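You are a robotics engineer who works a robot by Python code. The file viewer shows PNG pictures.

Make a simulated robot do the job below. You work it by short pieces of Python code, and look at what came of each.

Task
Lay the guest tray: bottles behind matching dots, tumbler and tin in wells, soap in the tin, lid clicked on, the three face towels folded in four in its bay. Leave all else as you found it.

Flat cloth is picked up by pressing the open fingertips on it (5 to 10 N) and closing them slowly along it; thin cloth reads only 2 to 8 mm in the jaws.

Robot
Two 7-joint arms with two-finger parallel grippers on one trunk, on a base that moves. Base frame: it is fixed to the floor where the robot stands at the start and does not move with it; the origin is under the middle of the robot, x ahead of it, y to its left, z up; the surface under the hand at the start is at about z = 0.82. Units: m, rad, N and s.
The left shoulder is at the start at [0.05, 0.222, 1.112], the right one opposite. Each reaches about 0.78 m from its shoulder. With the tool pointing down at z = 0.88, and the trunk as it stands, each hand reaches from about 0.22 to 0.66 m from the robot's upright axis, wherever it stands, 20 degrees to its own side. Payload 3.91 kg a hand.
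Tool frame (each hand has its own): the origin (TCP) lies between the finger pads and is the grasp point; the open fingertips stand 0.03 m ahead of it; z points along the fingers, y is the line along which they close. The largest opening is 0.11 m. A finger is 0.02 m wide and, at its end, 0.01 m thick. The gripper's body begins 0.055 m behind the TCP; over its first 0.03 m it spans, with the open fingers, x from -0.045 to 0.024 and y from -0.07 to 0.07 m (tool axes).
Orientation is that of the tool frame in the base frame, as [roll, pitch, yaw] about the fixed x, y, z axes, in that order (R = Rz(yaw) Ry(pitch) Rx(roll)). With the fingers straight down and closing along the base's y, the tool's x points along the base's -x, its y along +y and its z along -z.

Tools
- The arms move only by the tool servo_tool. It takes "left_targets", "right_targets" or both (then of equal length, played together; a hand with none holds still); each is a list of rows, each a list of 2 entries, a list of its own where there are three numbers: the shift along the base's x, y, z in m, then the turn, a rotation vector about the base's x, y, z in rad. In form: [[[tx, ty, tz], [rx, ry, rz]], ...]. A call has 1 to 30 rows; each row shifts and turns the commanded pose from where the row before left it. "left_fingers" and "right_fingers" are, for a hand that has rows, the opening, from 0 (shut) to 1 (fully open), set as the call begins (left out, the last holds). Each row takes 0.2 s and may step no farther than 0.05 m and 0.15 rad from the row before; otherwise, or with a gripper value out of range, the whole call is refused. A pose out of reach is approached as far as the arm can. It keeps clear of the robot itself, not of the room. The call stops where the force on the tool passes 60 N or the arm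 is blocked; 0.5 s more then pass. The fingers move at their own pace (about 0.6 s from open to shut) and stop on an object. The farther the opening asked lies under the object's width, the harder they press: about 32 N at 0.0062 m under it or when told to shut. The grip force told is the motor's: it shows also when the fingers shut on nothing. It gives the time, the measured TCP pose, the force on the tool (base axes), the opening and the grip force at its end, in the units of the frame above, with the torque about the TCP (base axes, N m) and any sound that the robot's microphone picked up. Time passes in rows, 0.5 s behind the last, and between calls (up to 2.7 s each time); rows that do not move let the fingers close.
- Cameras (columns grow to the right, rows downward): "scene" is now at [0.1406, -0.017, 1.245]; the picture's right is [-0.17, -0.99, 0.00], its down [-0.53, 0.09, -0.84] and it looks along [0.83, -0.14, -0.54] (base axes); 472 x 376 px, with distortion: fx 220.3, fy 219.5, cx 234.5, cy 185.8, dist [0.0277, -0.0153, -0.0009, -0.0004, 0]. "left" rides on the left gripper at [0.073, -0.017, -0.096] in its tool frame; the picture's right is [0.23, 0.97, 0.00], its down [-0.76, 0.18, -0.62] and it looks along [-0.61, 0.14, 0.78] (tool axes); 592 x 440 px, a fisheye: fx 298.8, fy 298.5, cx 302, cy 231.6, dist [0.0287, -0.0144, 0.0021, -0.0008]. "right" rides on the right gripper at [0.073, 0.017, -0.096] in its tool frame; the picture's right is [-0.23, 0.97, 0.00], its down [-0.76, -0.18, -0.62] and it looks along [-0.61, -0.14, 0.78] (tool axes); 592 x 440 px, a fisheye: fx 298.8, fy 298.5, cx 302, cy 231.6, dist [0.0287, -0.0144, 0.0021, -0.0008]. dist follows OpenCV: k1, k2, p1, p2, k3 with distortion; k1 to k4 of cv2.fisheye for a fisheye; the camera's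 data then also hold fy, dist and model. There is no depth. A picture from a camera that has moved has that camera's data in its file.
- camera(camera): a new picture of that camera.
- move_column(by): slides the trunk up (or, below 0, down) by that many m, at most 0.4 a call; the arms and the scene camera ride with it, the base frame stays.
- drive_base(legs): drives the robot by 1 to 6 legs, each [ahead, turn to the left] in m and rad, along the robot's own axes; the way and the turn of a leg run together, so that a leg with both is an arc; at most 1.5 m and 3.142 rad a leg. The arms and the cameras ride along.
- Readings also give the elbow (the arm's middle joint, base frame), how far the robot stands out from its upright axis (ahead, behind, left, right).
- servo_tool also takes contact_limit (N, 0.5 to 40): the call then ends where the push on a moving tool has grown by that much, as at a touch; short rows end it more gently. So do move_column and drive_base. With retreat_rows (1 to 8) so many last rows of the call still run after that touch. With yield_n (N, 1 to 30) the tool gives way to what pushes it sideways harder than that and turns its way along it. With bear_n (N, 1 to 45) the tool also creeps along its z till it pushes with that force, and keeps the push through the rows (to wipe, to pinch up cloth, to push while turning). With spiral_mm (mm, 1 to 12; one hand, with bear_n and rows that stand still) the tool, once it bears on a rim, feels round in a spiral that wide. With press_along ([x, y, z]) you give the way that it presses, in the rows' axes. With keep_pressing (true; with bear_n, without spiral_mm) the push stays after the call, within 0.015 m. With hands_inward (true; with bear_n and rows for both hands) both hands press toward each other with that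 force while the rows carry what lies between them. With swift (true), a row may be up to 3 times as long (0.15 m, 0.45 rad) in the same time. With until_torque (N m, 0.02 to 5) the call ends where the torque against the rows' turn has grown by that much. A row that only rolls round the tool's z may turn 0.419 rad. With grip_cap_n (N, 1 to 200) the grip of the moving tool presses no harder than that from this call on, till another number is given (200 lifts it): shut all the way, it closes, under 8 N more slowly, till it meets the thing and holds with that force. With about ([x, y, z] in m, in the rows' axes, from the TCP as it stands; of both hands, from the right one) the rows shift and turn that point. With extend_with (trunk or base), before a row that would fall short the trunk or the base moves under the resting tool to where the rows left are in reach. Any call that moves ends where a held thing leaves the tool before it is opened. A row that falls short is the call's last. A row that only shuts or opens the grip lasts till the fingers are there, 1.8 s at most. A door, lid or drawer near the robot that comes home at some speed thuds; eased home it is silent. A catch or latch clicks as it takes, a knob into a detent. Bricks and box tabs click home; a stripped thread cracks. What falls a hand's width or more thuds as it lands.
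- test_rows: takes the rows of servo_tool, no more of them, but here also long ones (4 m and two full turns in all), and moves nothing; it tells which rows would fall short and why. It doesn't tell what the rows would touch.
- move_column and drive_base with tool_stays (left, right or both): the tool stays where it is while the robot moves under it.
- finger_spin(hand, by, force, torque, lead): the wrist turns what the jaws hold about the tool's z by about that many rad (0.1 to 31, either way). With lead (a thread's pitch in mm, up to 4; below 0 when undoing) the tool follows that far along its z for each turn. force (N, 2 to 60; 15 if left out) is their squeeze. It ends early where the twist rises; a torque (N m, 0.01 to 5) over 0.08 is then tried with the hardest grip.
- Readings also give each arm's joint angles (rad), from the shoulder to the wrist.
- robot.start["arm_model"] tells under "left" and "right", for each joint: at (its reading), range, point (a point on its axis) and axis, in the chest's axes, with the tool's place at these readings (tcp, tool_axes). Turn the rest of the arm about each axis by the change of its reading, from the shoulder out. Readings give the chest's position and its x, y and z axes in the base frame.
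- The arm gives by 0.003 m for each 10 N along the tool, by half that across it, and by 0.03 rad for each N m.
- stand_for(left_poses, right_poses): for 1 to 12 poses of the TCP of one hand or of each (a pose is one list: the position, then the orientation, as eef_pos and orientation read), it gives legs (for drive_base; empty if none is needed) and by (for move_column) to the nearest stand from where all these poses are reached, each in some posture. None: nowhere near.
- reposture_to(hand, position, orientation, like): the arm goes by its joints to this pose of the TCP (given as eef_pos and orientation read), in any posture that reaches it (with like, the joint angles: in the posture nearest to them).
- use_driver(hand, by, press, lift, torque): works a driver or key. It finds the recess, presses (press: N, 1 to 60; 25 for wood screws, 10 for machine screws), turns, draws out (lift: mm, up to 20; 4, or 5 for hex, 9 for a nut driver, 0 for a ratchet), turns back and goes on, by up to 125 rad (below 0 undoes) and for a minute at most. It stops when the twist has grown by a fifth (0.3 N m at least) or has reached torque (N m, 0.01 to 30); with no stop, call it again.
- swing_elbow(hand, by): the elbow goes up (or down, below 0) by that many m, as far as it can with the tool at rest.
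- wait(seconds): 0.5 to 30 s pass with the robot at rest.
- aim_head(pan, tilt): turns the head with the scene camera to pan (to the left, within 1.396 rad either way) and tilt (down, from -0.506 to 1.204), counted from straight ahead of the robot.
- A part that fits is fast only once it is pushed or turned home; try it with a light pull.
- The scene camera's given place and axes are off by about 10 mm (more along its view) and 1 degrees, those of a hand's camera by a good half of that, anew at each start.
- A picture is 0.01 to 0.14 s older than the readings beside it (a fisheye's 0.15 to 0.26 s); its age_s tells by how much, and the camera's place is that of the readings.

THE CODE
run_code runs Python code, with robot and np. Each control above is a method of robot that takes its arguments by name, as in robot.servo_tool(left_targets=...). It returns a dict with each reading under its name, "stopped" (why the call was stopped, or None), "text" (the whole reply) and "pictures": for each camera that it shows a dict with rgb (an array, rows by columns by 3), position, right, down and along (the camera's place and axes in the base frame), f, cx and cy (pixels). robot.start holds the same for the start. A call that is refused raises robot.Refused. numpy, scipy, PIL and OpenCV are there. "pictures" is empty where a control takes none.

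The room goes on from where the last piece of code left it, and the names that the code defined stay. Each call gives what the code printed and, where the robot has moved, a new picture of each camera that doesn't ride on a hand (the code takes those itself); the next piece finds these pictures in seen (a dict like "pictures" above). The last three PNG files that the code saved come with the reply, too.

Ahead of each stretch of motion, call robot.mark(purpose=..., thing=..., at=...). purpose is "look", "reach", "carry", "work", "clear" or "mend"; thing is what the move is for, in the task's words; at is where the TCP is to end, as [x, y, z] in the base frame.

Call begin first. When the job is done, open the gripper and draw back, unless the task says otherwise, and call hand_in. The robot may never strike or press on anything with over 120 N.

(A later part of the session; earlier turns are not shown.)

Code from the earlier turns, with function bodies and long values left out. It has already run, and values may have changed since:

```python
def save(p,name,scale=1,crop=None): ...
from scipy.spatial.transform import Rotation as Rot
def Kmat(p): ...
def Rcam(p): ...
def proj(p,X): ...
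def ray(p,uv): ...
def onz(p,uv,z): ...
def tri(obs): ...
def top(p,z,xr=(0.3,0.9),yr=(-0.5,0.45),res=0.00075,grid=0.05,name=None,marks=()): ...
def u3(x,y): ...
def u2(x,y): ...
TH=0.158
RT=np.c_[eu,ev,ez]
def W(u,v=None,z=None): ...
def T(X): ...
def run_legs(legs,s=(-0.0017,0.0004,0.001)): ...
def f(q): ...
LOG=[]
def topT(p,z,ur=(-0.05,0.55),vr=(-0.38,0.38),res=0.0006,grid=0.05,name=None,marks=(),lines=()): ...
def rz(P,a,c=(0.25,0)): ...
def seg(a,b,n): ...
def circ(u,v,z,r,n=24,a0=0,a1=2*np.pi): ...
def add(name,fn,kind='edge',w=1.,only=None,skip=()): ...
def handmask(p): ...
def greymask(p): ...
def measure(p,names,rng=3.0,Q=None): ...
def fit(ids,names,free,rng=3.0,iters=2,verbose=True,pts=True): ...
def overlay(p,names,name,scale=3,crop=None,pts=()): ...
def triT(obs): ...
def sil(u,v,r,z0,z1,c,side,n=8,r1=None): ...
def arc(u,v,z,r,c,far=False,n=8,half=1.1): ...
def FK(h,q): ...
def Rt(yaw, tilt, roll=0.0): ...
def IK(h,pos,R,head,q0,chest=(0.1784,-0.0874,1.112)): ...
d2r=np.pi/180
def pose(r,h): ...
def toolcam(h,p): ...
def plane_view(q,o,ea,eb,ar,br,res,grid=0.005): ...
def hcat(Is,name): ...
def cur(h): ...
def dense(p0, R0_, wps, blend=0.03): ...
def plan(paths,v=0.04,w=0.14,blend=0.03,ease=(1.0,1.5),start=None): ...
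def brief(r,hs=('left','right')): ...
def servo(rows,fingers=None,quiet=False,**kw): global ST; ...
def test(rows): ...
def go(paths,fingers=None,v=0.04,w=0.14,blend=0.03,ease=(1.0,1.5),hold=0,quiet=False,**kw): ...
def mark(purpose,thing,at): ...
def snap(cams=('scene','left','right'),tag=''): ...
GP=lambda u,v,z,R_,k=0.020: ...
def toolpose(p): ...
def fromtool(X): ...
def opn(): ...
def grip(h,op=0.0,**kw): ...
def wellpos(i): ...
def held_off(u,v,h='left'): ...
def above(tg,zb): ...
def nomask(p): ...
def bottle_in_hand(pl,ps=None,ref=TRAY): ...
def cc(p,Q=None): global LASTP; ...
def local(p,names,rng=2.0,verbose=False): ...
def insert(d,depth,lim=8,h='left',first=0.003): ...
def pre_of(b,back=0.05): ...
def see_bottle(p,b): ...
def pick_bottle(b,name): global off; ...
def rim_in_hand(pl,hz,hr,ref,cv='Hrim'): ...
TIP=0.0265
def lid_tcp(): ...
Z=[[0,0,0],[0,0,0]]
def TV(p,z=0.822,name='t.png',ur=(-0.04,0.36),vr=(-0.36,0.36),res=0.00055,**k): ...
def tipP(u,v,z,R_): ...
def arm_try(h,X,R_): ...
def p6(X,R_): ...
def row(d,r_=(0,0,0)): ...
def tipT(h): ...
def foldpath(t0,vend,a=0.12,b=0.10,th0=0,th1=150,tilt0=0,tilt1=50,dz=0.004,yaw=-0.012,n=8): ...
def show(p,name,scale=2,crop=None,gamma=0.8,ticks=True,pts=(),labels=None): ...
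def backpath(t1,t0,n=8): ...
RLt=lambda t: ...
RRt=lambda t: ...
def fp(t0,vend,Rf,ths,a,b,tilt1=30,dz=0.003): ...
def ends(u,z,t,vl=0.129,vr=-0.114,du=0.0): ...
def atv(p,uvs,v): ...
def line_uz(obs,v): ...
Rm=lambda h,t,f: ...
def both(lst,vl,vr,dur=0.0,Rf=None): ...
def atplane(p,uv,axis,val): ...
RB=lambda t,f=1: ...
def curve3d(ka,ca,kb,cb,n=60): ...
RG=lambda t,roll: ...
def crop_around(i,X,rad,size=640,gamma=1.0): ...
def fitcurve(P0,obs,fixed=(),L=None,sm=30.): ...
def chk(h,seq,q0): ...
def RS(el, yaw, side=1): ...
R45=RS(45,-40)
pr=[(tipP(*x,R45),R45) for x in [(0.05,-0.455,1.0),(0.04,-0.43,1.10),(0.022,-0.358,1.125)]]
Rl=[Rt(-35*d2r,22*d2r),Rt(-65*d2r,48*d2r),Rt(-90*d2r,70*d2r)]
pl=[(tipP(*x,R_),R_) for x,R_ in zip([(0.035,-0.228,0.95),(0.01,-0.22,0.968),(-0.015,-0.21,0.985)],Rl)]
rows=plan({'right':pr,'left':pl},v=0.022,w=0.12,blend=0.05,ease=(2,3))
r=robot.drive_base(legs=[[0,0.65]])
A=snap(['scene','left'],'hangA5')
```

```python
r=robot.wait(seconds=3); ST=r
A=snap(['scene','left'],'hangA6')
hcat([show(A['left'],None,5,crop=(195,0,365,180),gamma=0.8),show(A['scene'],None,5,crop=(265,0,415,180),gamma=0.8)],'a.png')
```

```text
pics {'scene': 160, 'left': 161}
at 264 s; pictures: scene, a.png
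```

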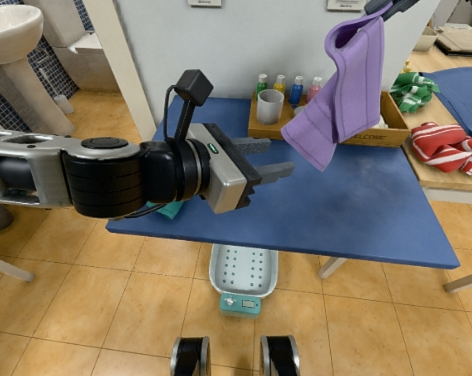

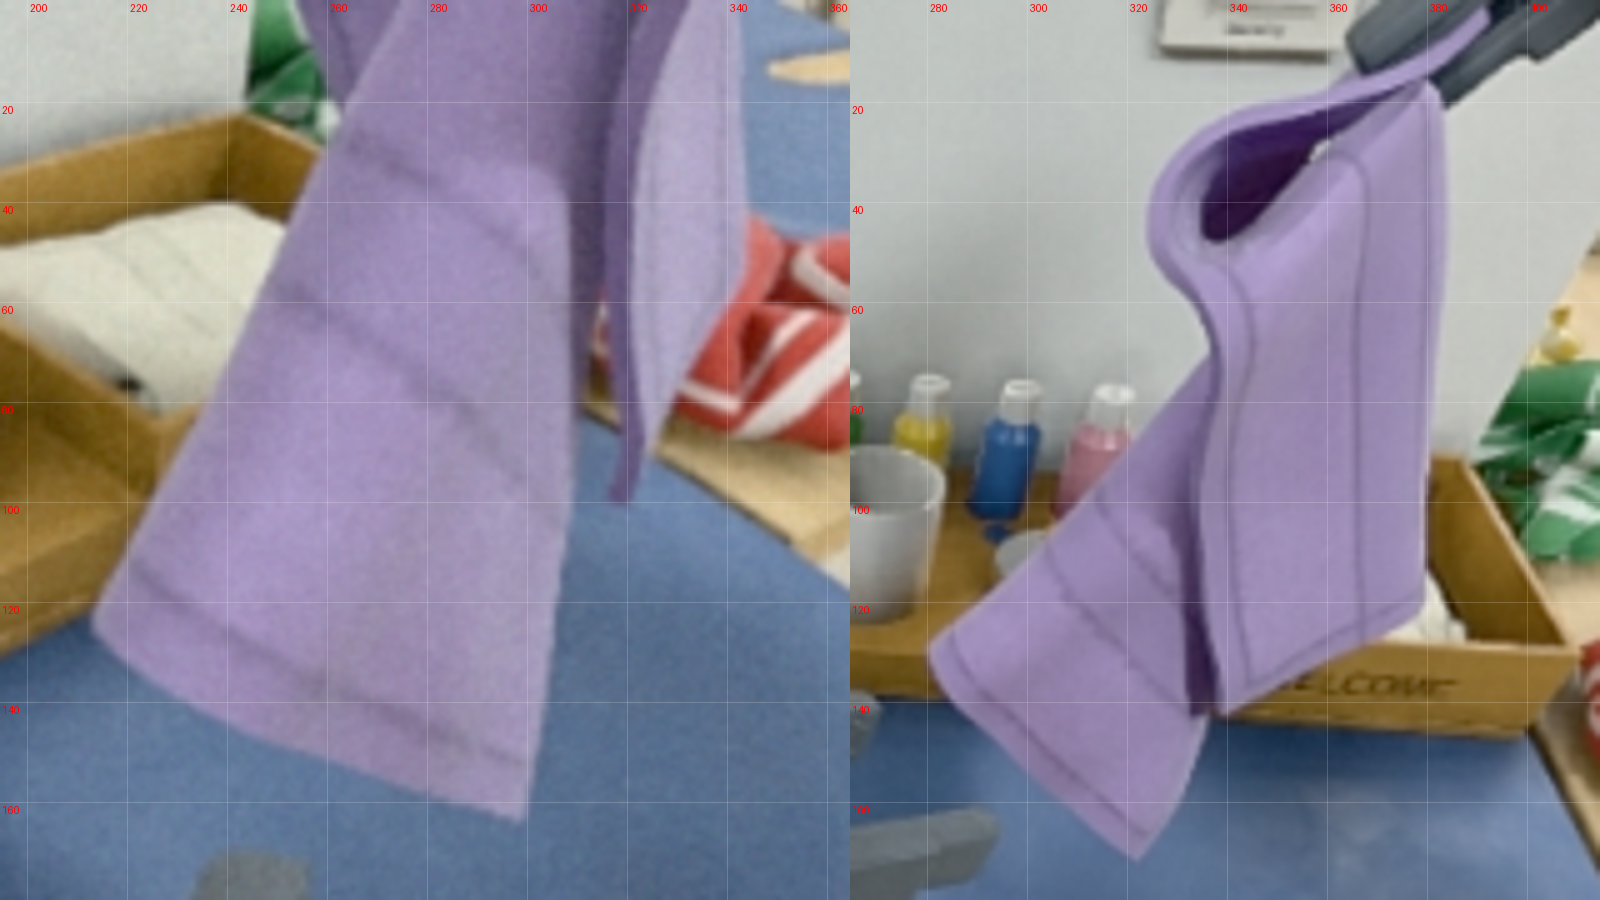

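```python
print('B',triT([(160,(338.5,142.7)),(161,(318,100))]))
print('low tip',triT([(160,(322,171.3)),(161,(299,163.5))]))
print('tube left',triT([(160,(280.5,130)),(161,(213,125))]))
print('AB edge');print(curve3d(161,[(319,95),(321,85),(319,65),(318,40),(320,20),(328,2)],160,[(338,142),(336,125),(334,105),(335,90),(337.5,72),(335,60)]).round(4))
print('BC hem');print(curve3d(161,[(326,88),(335,68),(343,53)],160,[(340,142),(355,134),(370,126),(379,120)]).round(4))
print('tube right');print(curve3d(161,[(303,135),(307,110),(310,85)],160,[(323,170),(331,157),(337,143),(340,130),(342,115)]).round(4))
print('stripe1');print(curve3d(161,[(255,60),(280,78),(298,93),(306,100)],160,[(303,108),(312,122),(322,132),(333,143)]).round(4))
print(T(cc(LOG[161])['position']),T(cc(LOG[160])['position']))
```

```text
B (array([ 0.1381, -0.0987,  0.9646]), [[-0.0, 0.0], [-0.0, -0.1]])
low tip (array([ 0.1344, -0.0918,  0.8939]), [[-0.5, 0.6], [0.1, -1.4]])
tube left (array([ 0.1539, -0.0011,  0.9732]), [[0.3, -0.6], [0.1, 1.7]])
AB edge
[[ 0.1358 -0.0936  0.9734  0.3   ]
 [ 0.1332 -0.0873  0.9869  0.3   ]
 [ 0.1349 -0.0793  1.0056  0.1   ]
 [ 0.1351 -0.0694  1.028   0.1   ]
 [ 0.1339 -0.0634  1.0441  0.2   ]
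 [ 0.1284 -0.0582  1.0585  0.1   ]]
BC hem
[[ 0.1393 -0.1082  0.9731  0.1   ]
 [ 0.1478 -0.1287  0.9837  0.    ]
 [ 0.153  -0.144   0.994   0.1   ]]
tube right
[[ 0.1431 -0.0996  0.9199  0.    ]
 [ 0.1472 -0.1012  0.9466  0.    ]
 [ 0.1494 -0.0985  0.9732  0.3   ]]
stripe1
[[ 0.1513 -0.031   1.0144  0.1   ]
 [ 0.1397 -0.0443  1.0024  0.1   ]
 [ 0.1387 -0.0676  0.9824  0.    ]
 [ 0.1389 -0.0814  0.9705  0.    ]]
[0.0302 0.0955 1.1034] [-0.1675  0.0469  1.2149]
at 264 s; pictures: none, as the robot has not moved
```

```python
yawB=-54*d2r; dB=np.array([np.cos(yawB),np.sin(yawB),0]); mB=np.array([-np.sin(yawB),np.cos(yawB),0]); E=np.array([0.134,-0.0895,0.982])
for tl in (100,90,82):
    RBl=Rt(yawB,tl*d2r); c=E-0.02*dB-0.012*mB
    rows=plan({'left':[(tipP(*c,RBl),RBl),(tipP(*(c+0.045*dB),RBl),RBl)]},v=0.02,w=0.1)
    t=test(rows)
    chk('left',[(*c.round(3),RBl,0.136)],ST['left_joint angles'])
print(T(np.array(ST['left_elbow'])))
```

```text
test 9 rows: every row is in reach
left (np.float64(0.113), np.float64(-0.08), np.float64(0.982)) dh 0.136 err 0.000 0.000 [ 0.39  0.18 -0.97  1.95 -2.84  0.25  0.16]
test 9 rows: every row is in reach
left (np.float64(0.113), np.float64(-0.08), np.float64(0.982)) dh 0.136 err 0.000 0.000 [ 0.5   0.2  -0.99  2.03 -2.84  0.52  0.26]
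test 9 rows: every row is in reach
left (np.float64(0.113), np.float64(-0.08), np.float64(0.982)) dh 0.136 err 0.000 0.000 [ 0.69  0.25 -1.09  2.06 -2.84  0.7   0.46]
[-0.0673  0.4613  1.08  ]
at 264 s; pictures: scene
```

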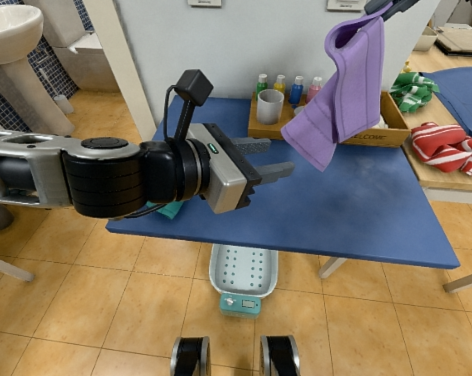

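```python
RBl=Rt(yawB,84*d2r); c=E-0.02*dB-0.012*mB; P=tipP(*c,RBl)
mark('reach','purple face towel',P)
r=go({'left':[(P,RBl)]},{'left':0.034},v=0.02,w=0.08,ease=(1,3)); print(tipT('left'),c,T(np.array(ST['left_elbow'])))
A=snap(['scene','left'],'preB')
hcat([show(A['left'],None,3,crop=(150,0,420,300),gamma=0.8),show(A['scene'],None,5,crop=(255,0,415,180),gamma=0.8)],'a.png')
```

```text
left T [ 0.0975 -0.0594  0.9854] z [ 0.584 -0.805 -0.105] y [-0.81  -0.587 -0.003] F [ 0.5 -0.2 -0.6] tq [ 0.07  0.3  -0.02] open 0.0338 0.0 q [ 0.61  0.24 -1.04  2.07 -2.86  0.67  0.4 ]
t 265.7 chest z 1.1129 | left joints allow a turn about the tool's z of: [3.316, -1.222]
[ 0.1129 -0.0807  0.9826] [ 0.1125 -0.0804  0.982 ] [-0.114   0.3331  0.879 ]
pics {'scene': 162, 'left': 163}
at 266 s; pictures: scene, a.png
```

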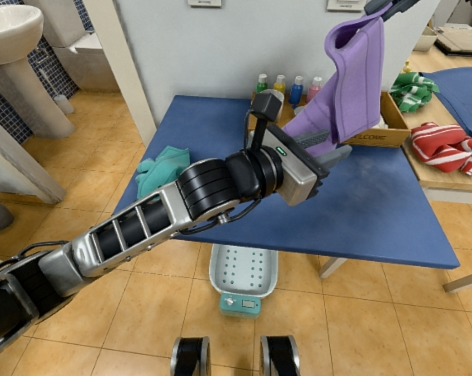

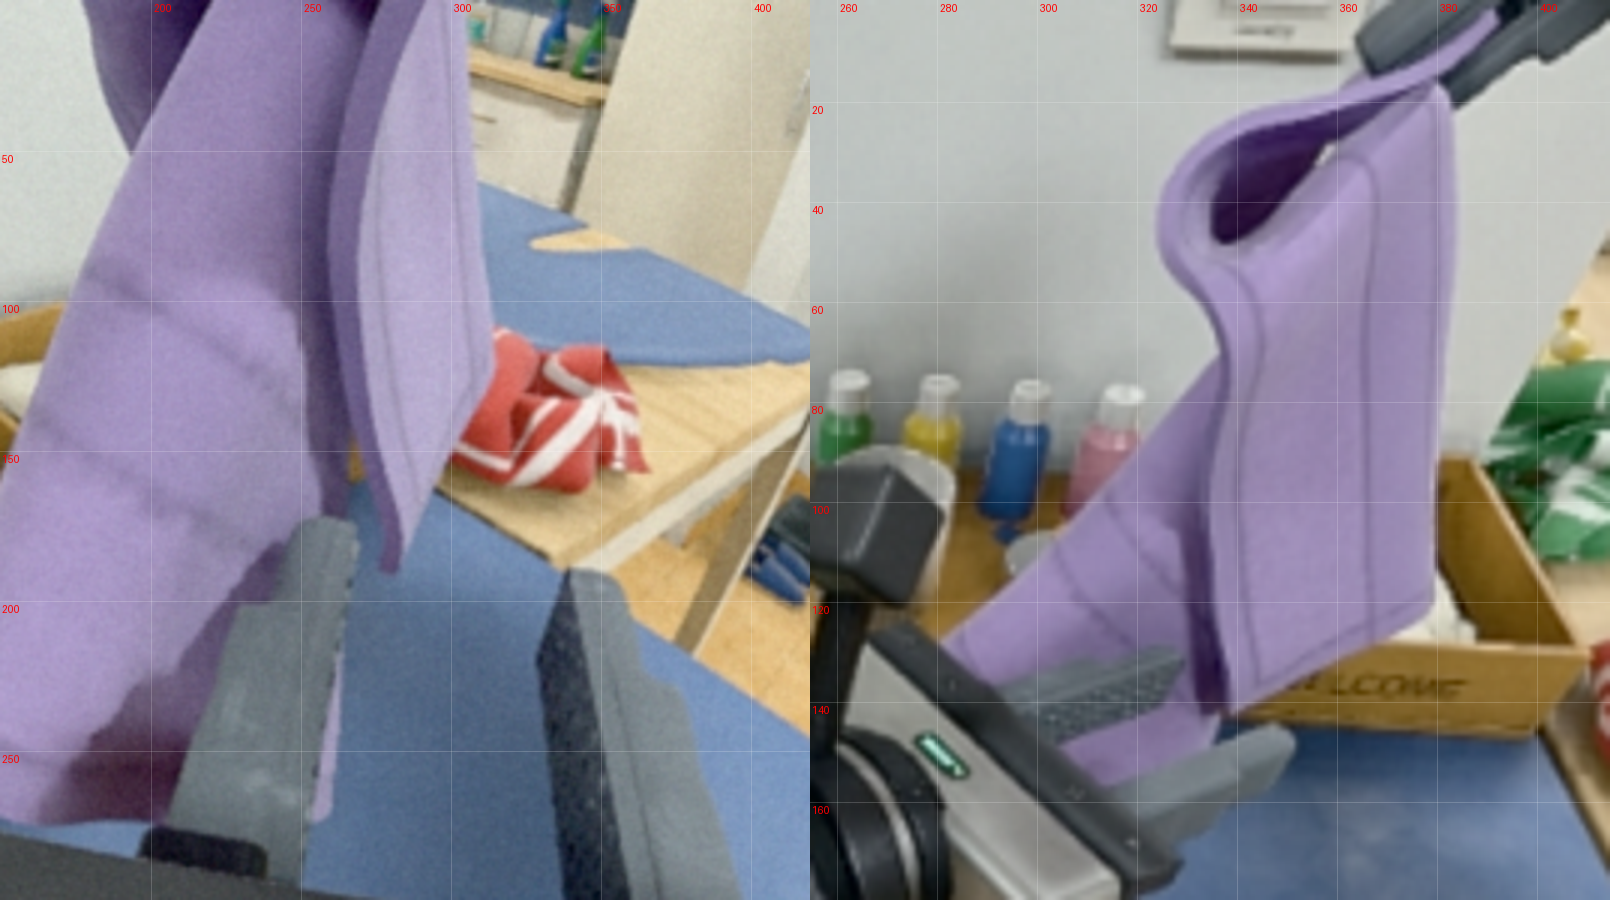

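```python
c=E+0.019*dB-0.0105*mB; P=tipP(*c,RBl)
mark('reach','purple face towel',P)
r=go({'left':[(P,RBl)]},v=0.012,w=0.08,ease=(1,2)); print(tipT('left'),c)
A=snap(['scene','left'],'inB')
hcat([show(A['left'],None,3,crop=(150,0,420,300),gamma=0.8),show(A['scene'],None,5,crop=(255,0,415,180),gamma=0.8)],'a.png')
```

```text
left T [ 0.1214 -0.0892  0.9835] z [ 0.584 -0.805 -0.105] y [-0.81  -0.587 -0.002] F [-0.6 -2.4 -0.3] tq [-0.    0.44  0.38] open 0.0338 0.0 q [ 0.58  0.09 -0.99  1.92 -2.81  0.66  0.24]
t 267.2 chest z 1.1131 | left joints allow a turn about the tool's z of: [3.316, -0.698]
[ 0.1368 -0.1105  0.9807] [ 0.1367 -0.111   0.982 ]
pics {'scene': 164, 'left': 165}
at 268 s; pictures: scene, a.png
```

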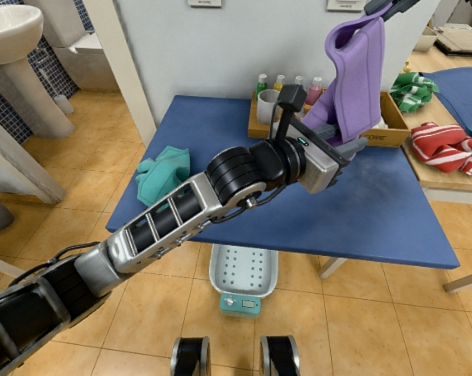

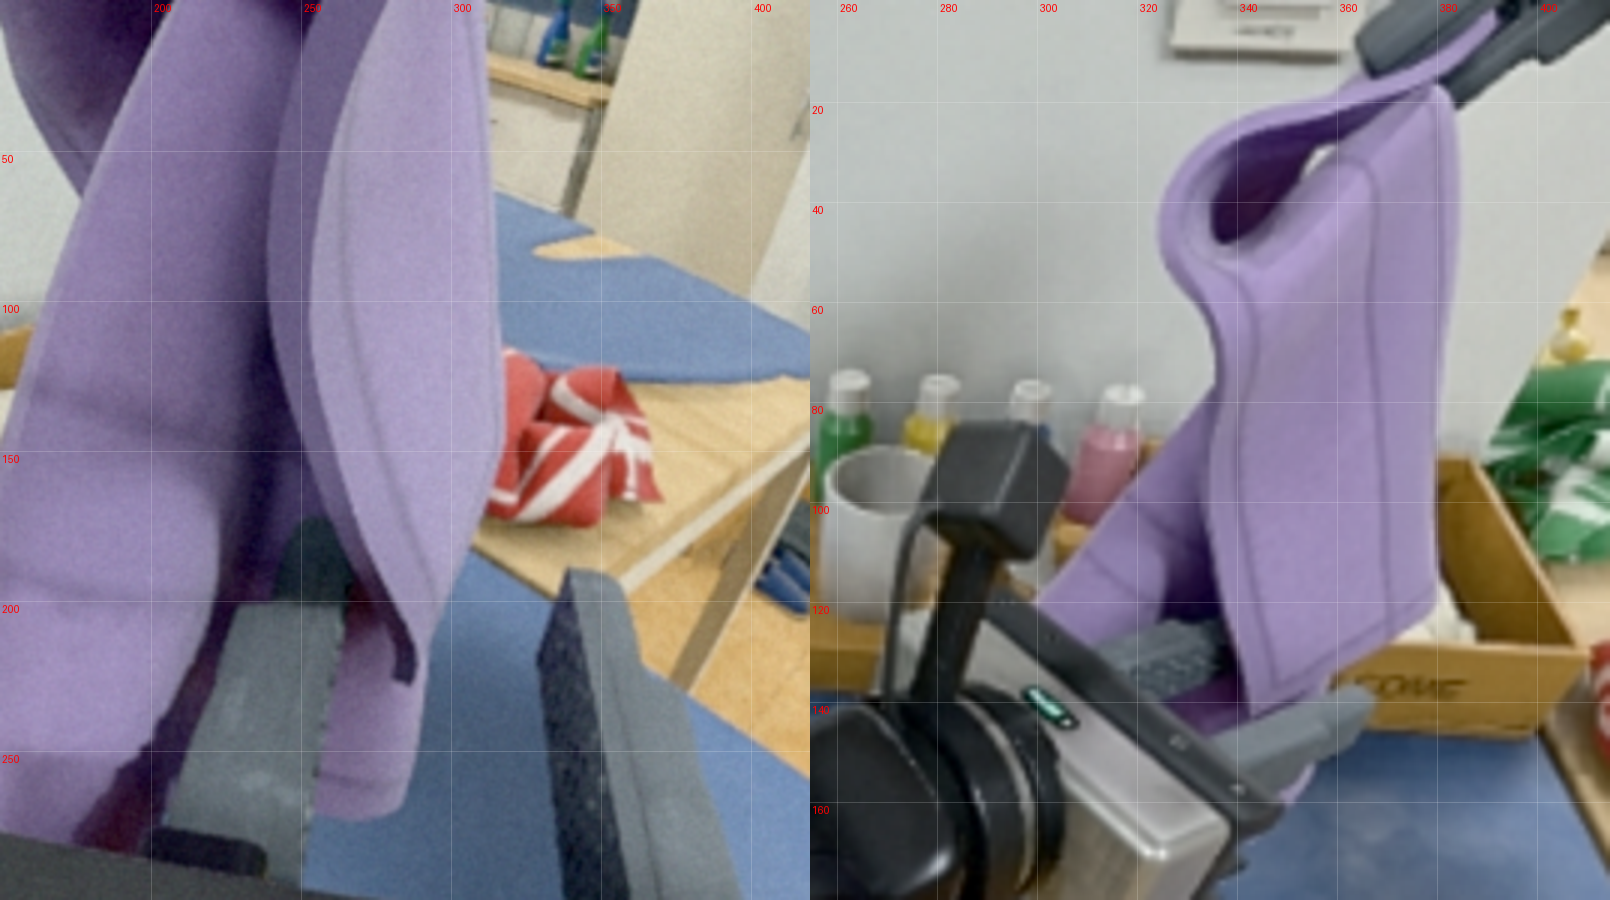

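```python
def inTool(h,X):
    p_,R_=cur(h); return ((W(*X)-p_)@R_-[0,0,TIP]).round(4)
b,e=triT([(164,(343,143)),(165,(284,227))]); print(b,e,inTool('left',b))
for x in curve3d(165,[(280,205),(268,180),(256,150),(248,110)],164,[(343,142),(339,128),(336,115),(334,100),(335,85)]): print(x.round(4),inTool('left',x[:3]))
b,e=triT([(164,(353,160)),(165,(280,271))]); print(b,e,inTool('left',b))
```

```text
[ 0.1388 -0.1061  0.9637] [[-0.5, 0.4], [0.5, -1.6]] [-0.0172 -0.0041 -0.0006]
[ 0.1375 -0.0949  0.985   0.2   ] [ 0.0029 -0.0097 -0.0127]
[ 0.1385 -0.0835  1.0042  0.2   ] [ 0.0211 -0.0173 -0.0233]
[ 0.1399 -0.0748  1.0204  0.3   ] [ 0.0366 -0.0235 -0.0311]
[ 0.1388 -0.0667  1.0376  0.    ] [ 0.0529 -0.0274 -0.0401]
[ 0.142  -0.1304  0.9155] [[-7.4, 2.8], [10.2, -15.2]] [-0.0629  0.0076  0.0258]
at 268 s; pictures: none, as the robot has not moved
```

```python
d=(0.006*dB+0.011*mB)
r=servo({'left':[row(0.006*dB+0.002*mB),row(0.003*mB),row(0.003*mB),row(0.003*mB),Z]},{'left':0.0},grip_cap_n=32)
A=snap(['scene','left','right'],'gripB')
hcat([show(A['left'],None,3,crop=(150,0,420,300),gamma=0.8),show(A['scene'],None,5,crop=(255,0,415,180),gamma=0.8)],'a.png'); show(A['right'],'b.png',2)
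```

```text
left T [ 0.1338 -0.0873  0.9845] z [ 0.585 -0.804 -0.107] y [-0.808 -0.589  0.005] F [-0.6 -1.8  0.3] tq [0.17 0.42 0.22] open 0.0029 31.5 q [ 0.61  0.09 -0.98  1.88 -2.76  0.65  0.24]
t 269.6 chest z 1.1131 | left joints allow a turn about the tool's z of: [3.491, -0.873]
pics {'scene': 166, 'left': 167, 'right': 168}
at 270 s; pictures: scene, a.png, b.png
```

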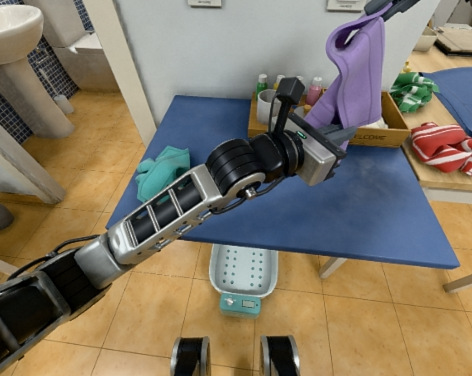

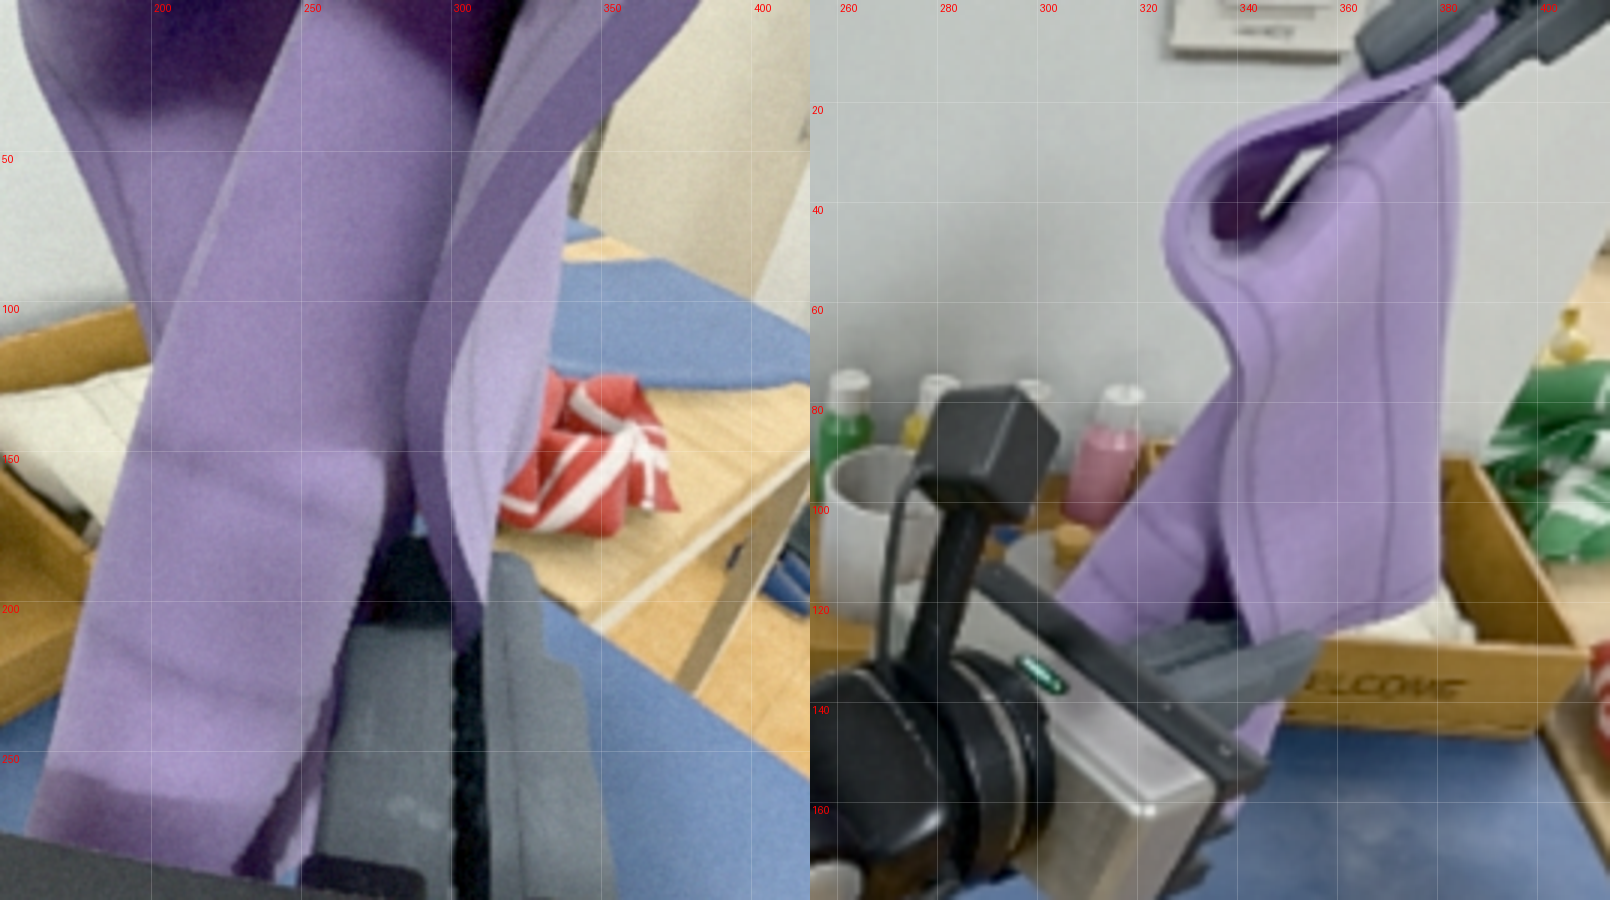

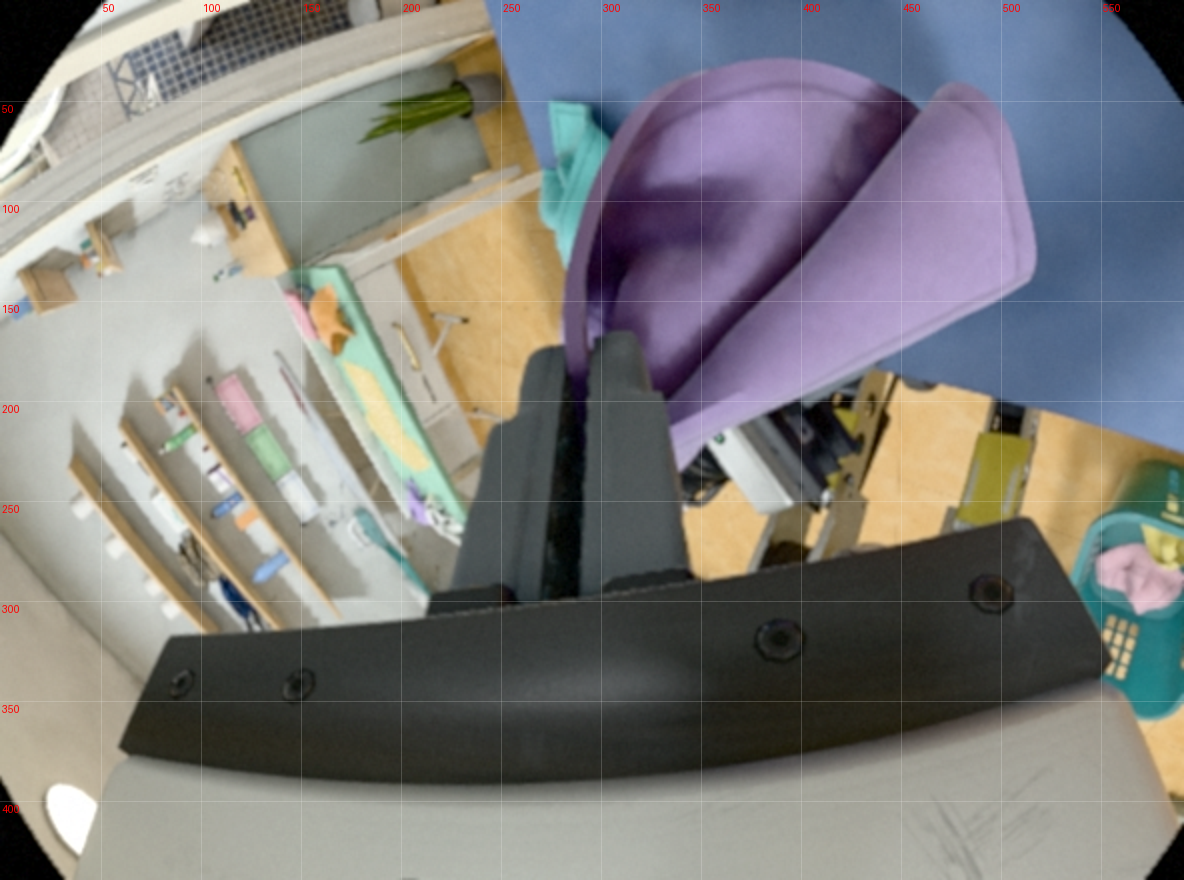

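```python
mark('mend','purple face towel',cur('left')[0]+np.array([-0.017,0.006,-0.021])@RT.T)
r=servo({'right':[Z]},{'right':0.0},grip_cap_n=3)
r=servo({'left':[row([-0.0057,0.002,-0.007])]*3},contact_limit=12); brief(r,['right'])
A=snap(['scene','left','right'],'pullP')
hcat([show(A['left'],None,3,crop=(150,0,420,300),gamma=0.8),show(A['scene'],None,5,crop=(255,0,415,180),gamma=0.8)],'a.png'); show(A['right'],'b.png',2)
```

```text
right T [ 0.1876 -0.1072  1.1438] z [ 0.046  0.706 -0.707] y [-0.059 -0.705 -0.707] F [-0.5 -1.5  1.3] tq [0.33 0.12 0.03] open 0.0057 4.9 q [ 1.81  0.99 -1.36  1.55 -0.9   1.4   0.87]
t 270.8 chest z 1.1131 | right joints allow a turn about the tool's z of: [2.269, -4.014]
left T [ 0.1158 -0.0819  0.9635] z [ 0.586 -0.803 -0.106] y [-0.808 -0.59   0.005] F [ 0.2 -0.7  0.8] tq [0.14 0.51 0.12] open 0.0029 31.7 q [ 0.5   0.11 -0.96  1.93 -2.79  0.63  0.17]
t 272.4 chest z 1.1133 | left joints allow a turn about the tool's z of: [3.316, -0.698]
right T [ 0.1874 -0.1071  1.1436] z [ 0.045  0.706 -0.707] y [-0.057 -0.705 -0.707] F [-0.5 -1.7 -0.1] tq [0.38 0.19 0.07] open 0.006 4.5 q [ 1.81  0.99 -1.36  1.56 -0.9   1.4   0.87]
t 272.4 chest z 1.1133 | left joints allow a turn about the tool's z of: [3.316, -0.698]
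pics {'scene': 169, 'left': 170, 'right': 171}
at 273 s; pictures: scene, a.png, b.png
```

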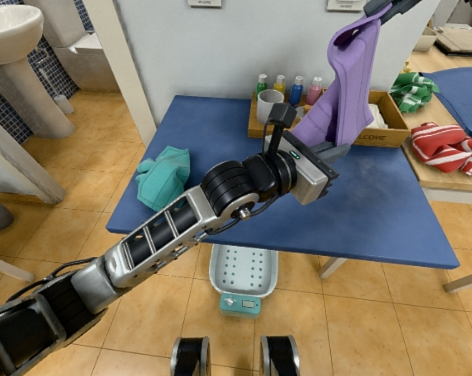

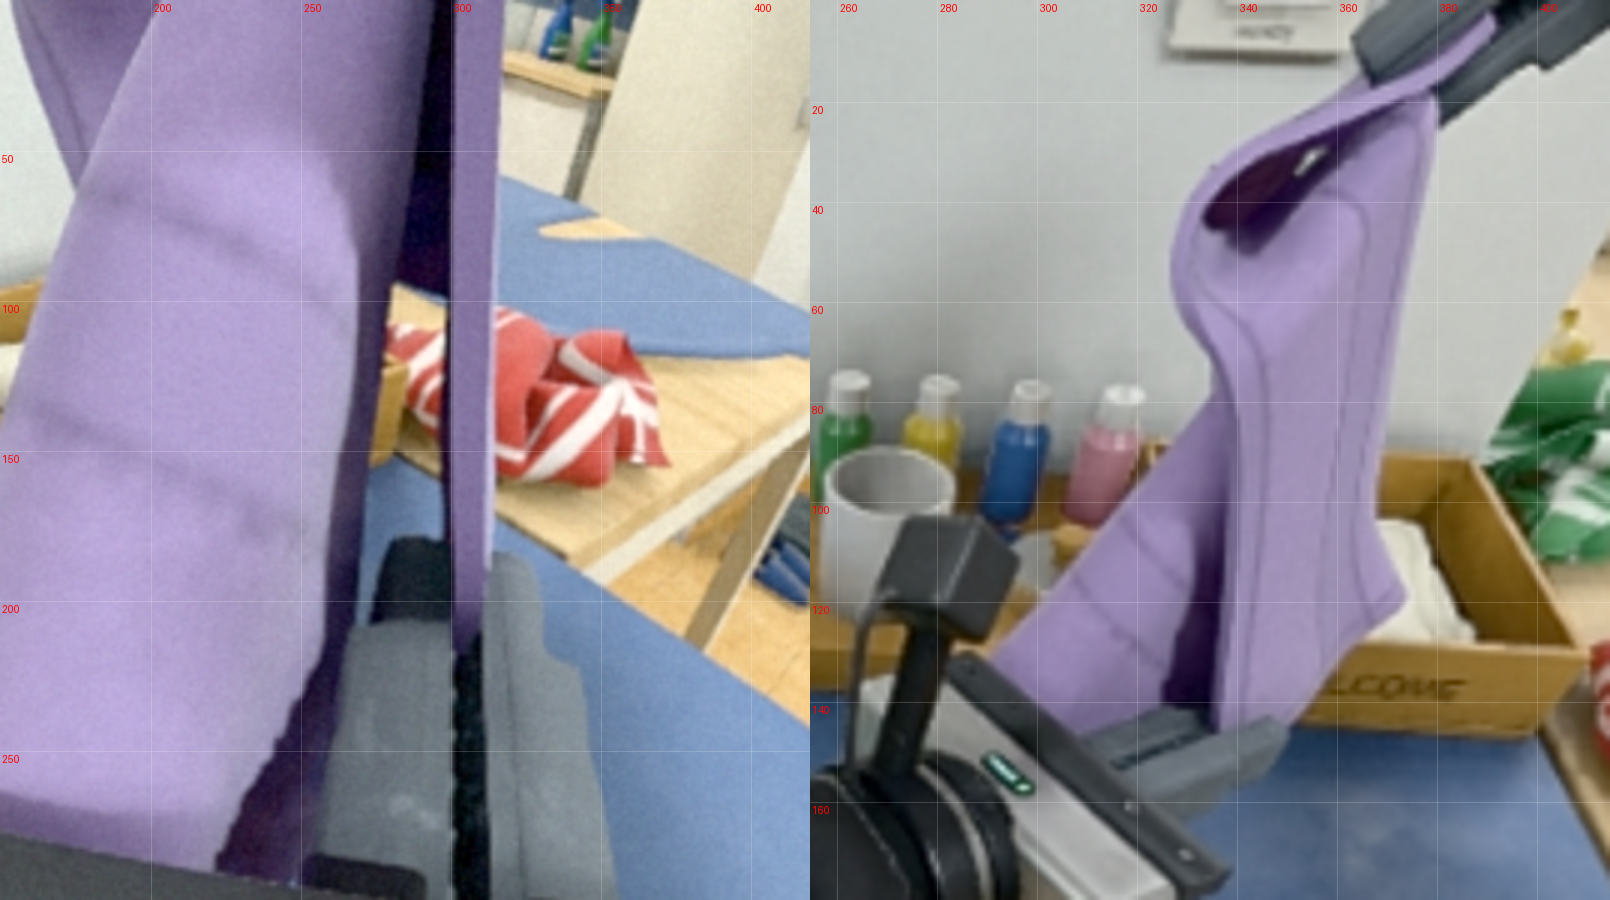

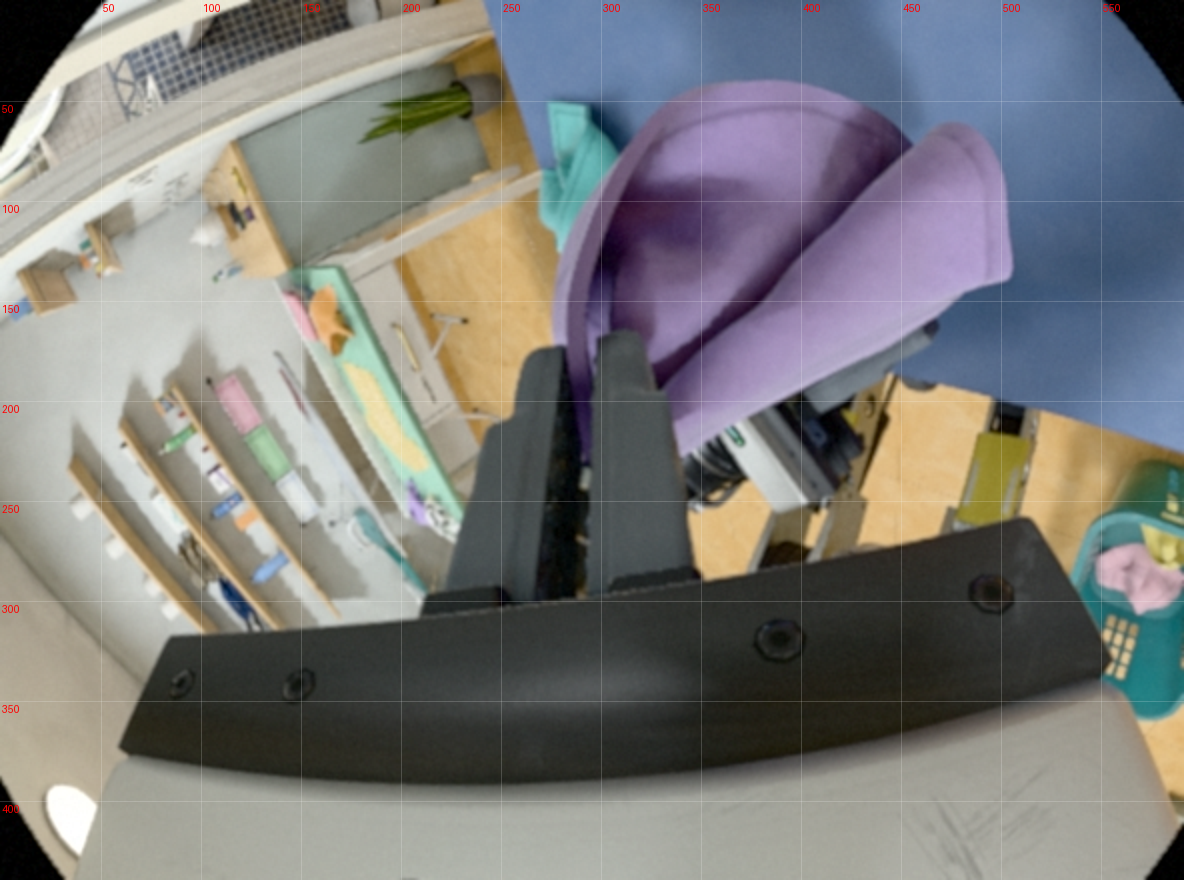

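```python
mark('mend','purple face towel',cur('left')[0]+np.array([-0.033,0.009,-0.006])@RT.T)
r=servo({'left':[row([-0.011,0.003,-0.002])]*3},contact_limit=12); brief(r,['right'])
A=snap(['scene','left','right'],'pullP2')
hcat([show(A['left'],None,3,crop=(150,0,420,300),gamma=0.8),show(A['scene'],None,5,crop=(255,0,415,180),gamma=0.8)],'a.png'); show(A['right'],'b.png',2)
```

```text
left T [ 0.0836 -0.0726  0.957 ] z [ 0.586 -0.803 -0.107] y [-0.808 -0.59   0.005] F [ 1.3 -2.1 -0.3] tq [0.29 0.5  0.13] open 0.0029 32.0 q [ 0.35  0.1  -0.92  2.05 -2.81  0.69  0.06]
t 274.8 chest z 1.1122 | left joints allow a turn about the tool's z of: [3.142, -0.524]
right T [ 0.1877 -0.1074  1.1437] z [ 0.046  0.706 -0.707] y [-0.059 -0.705 -0.707] F [-1.  -1.7  1.1] tq [ 0.26  0.2  -0.08] open 0.0049 1.4 q [ 1.81  0.99 -1.36  1.55 -0.9   1.4   0.87]
t 274.8 chest z 1.1122 | left joints allow a turn about the tool's z of: [3.142, -0.524]
pics {'scene': 172, 'left': 173, 'right': 174}
at 275 s; pictures: scene, a.png, b.png
```

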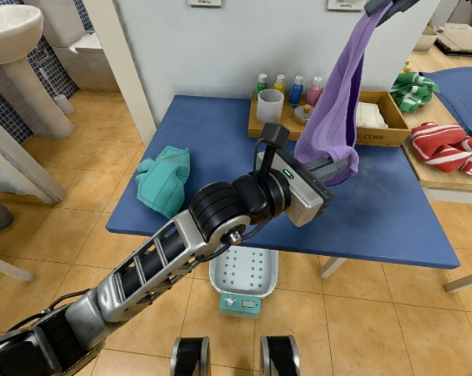

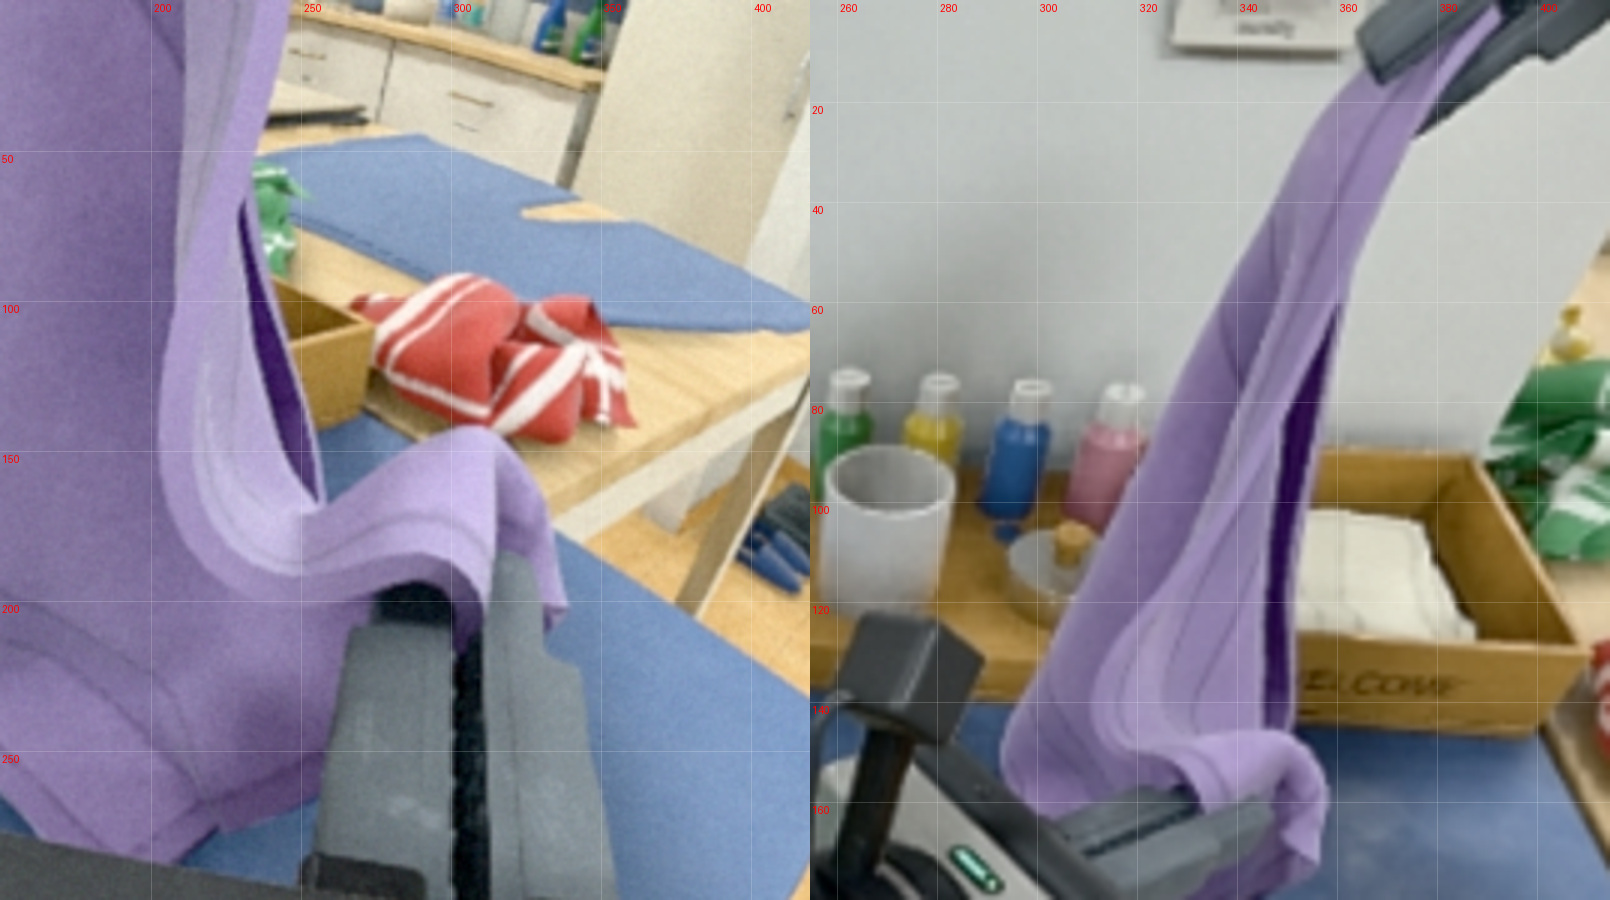

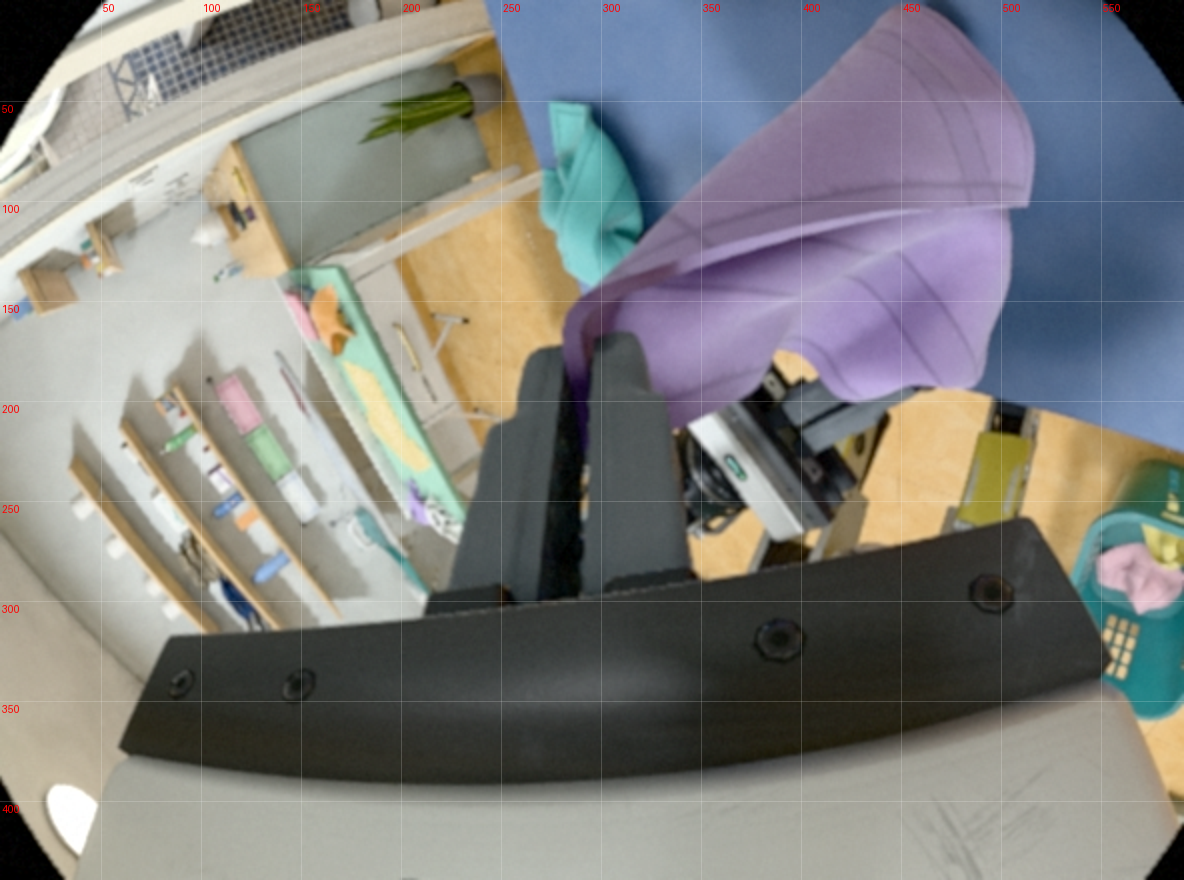

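```python
r=servo({'right':[Z]},{'right':0.0},grip_cap_n=32)
DH=0.279-TH
RL=lambda t,y=20: Rt(y*d2r,t*d2r,90*d2r)
RR=lambda t,y=45: Rt(y*d2r,t*d2r,90*d2r)
vl,vr=0.088,-0.148
seq=[(0.03,1.12,12),(0.06,1.075,12),(0.10,1.035,14),(0.235,0.945,22),(0.17,0.895,35),(0.122,0.84,45)]
chk('left',[(0.07,0.03,1.02,Rot.from_rotvec(0.5*Rot.from_matrix(RL(12)@cur('left')[1].T).as_rotvec()).as_matrix()@cur('left')[1],DH)]+[(u,vl,z,RL(t),DH) for u,z,t in seq],ST['left_joint angles'])
chk('right',[(u,vr,z,RR(t),DH) for u,z,t in seq],ST['right_joint angles'])
```

```text
right T [ 0.1876 -0.1074  1.1438] z [ 0.046  0.706 -0.707] y [-0.059 -0.705 -0.707] F [-0.8 -1.4  1. ] tq [ 0.27  0.2  -0.06] open 0.0029 32.0 q [ 1.81  0.99 -1.36  1.55 -0.9   1.4   0.87]
t 277.2 chest z 1.1123 | right joints allow a turn about the tool's z of: [2.269, -4.014]
left (0.07, 0.03, 1.02) dh 0.12100000000000002 err 0.000 0.000 [ 1.    0.22 -0.76  2.25 -2.19  1.77  0.25]
left (0.03, 0.088, 1.12) dh 0.12100000000000002 err 0.000 0.000 [ 1.94  0.23 -1.18  1.8  -1.3   1.99  0.3 ]
left (0.06, 0.088, 1.075) dh 0.12100000000000002 err 0.000 0.000 [ 1.85  0.25 -1.27  1.8  -1.42  1.91  0.24]
left (0.1, 0.088, 1.035) dh 0.12100000000000002 err 0.000 0.000 [ 1.78  0.24 -1.36  1.75 -1.56  1.83  0.15]
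left (0.235, 0.088, 0.945) dh 0.12100000000000002 err 0.000 0.000 [ 1.66  0.11 -1.58  1.33 -1.87  1.54 -0.13]
left (0.17, 0.088, 0.895) dh 0.12100000000000002 err 0.000 0.000 [ 1.59  0.18 -1.72  1.78 -2.17  1.6   0.29]
left (0.122, 0.088, 0.84) dh 0.12100000000000002 err 0.000 0.000 [ 1.48  0.12 -1.9   1.94 -2.46  1.72  0.57]
right (0.03, -0.148, 1.12) dh 0.12100000000000002 err 0.000 0.000 [ 2.21  1.11 -1.42  2.14 -1.    1.81  2.07]
right (0.06, -0.148, 1.075) dh 0.12100000000000002 err 0.000 0.000 [ 2.1   1.14 -1.49  2.16 -1.15  1.71  2.  ]
right (0.1, -0.148, 1.035) dh 0.12100000000000002 err 0.000 0.000 [ 1.99  1.15 -1.56  2.12 -1.29  1.58  1.91]
right (0.235, -0.148, 0.945) dh 0.12100000000000002 err 0.000 0.000 [ 1.73  1.02 -1.67  1.73 -1.5   1.21  1.62]
right (0.17, -0.148, 0.895) dh 0.12100000000000002 err 0.000 0.000 [ 1.59  1.32 -1.74  2.13 -1.76  0.84  1.77]
right (0.122, -0.148, 0.84) dh 0.12100000000000002 err 0.000 0.000 [ 1.37  1.48 -1.85  2.28 -2.23  0.47  2.  ]
at 277 s; pictures: scene
```

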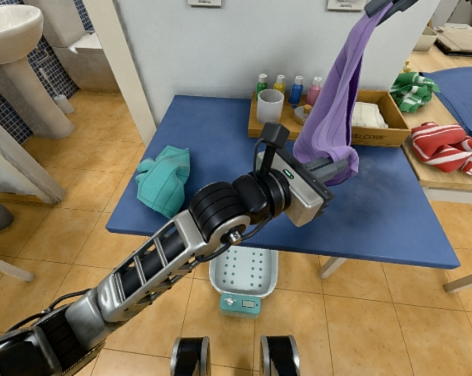

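```python
def midR(Ra,Rb,s=0.5): return Rot.from_rotvec(s*Rot.from_matrix(Rb@Ra.T).as_rotvec()).as_matrix()@Ra
Rl1=RL(16,-15); Rr1=RR(14,35)
Rlm=midR(cur('left')[1],Rl1); Rrm=midR(cur('right')[1],Rr1)
pl=[(tipP(0.07,0.025,1.02,Rlm),Rlm),(tipP(0.035,vl,1.112,Rl1),Rl1)]
pr=[(tipP(0.115,-0.122,1.125,Rrm),Rrm),(tipP(0.035,vr,1.112,Rr1),Rr1)]
rows=plan({'left':pl,'right':pr},v=0.022,w=0.12,blend=0.05,ease=(1.5,3))
if 'every row' in test(rows)['text']:
    mark('carry','purple face towel',pr[-1][0])
    r=servo(rows); print(tipT('left'),tipT('right'))
    A=snap(['scene','left','right'],'hangP'); show(A['left'],'a.png',1.5); show(A['right'],'b.png',1.5); show(A['scene'],'c.png',2.5)
```

```text
test 16 rows: every row is in reach
left T [0.0272 0.0892 1.1373] z [ 0.261 -0.075 -0.962] y [-0.929  0.249 -0.272] F [ 1.5 -2.4 -1.1] tq [0.09 0.07 0.23] open 0.0029 31.6 q [ 1.88  0.33 -1.13  1.93 -1.36  1.87 -0.29]
right T [ 0.0294 -0.1514  1.1377] z [ 0.199  0.141 -0.97 ] y [-0.795 -0.555 -0.244] F [-1.4  0.3 -0.3] tq [ 0.53 -0.09  0.08] open 0.0029 32.5 q [ 2.23  1.13 -1.46  2.18 -1.06  1.76  2.24]
t 281.3 chest z 1.1119 | left joints allow a turn about the tool's z of: [2.618, -3.84] | right joints allow a turn about the tool's z of: [0.698, -5.236]
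[0.0341 0.0872 1.1118] [ 0.0347 -0.1477  1.112 ]
pics {'scene': 175, 'left': 176, 'right': 177}
at 282 s; pictures: scene, a.png, b.png, c.png
```

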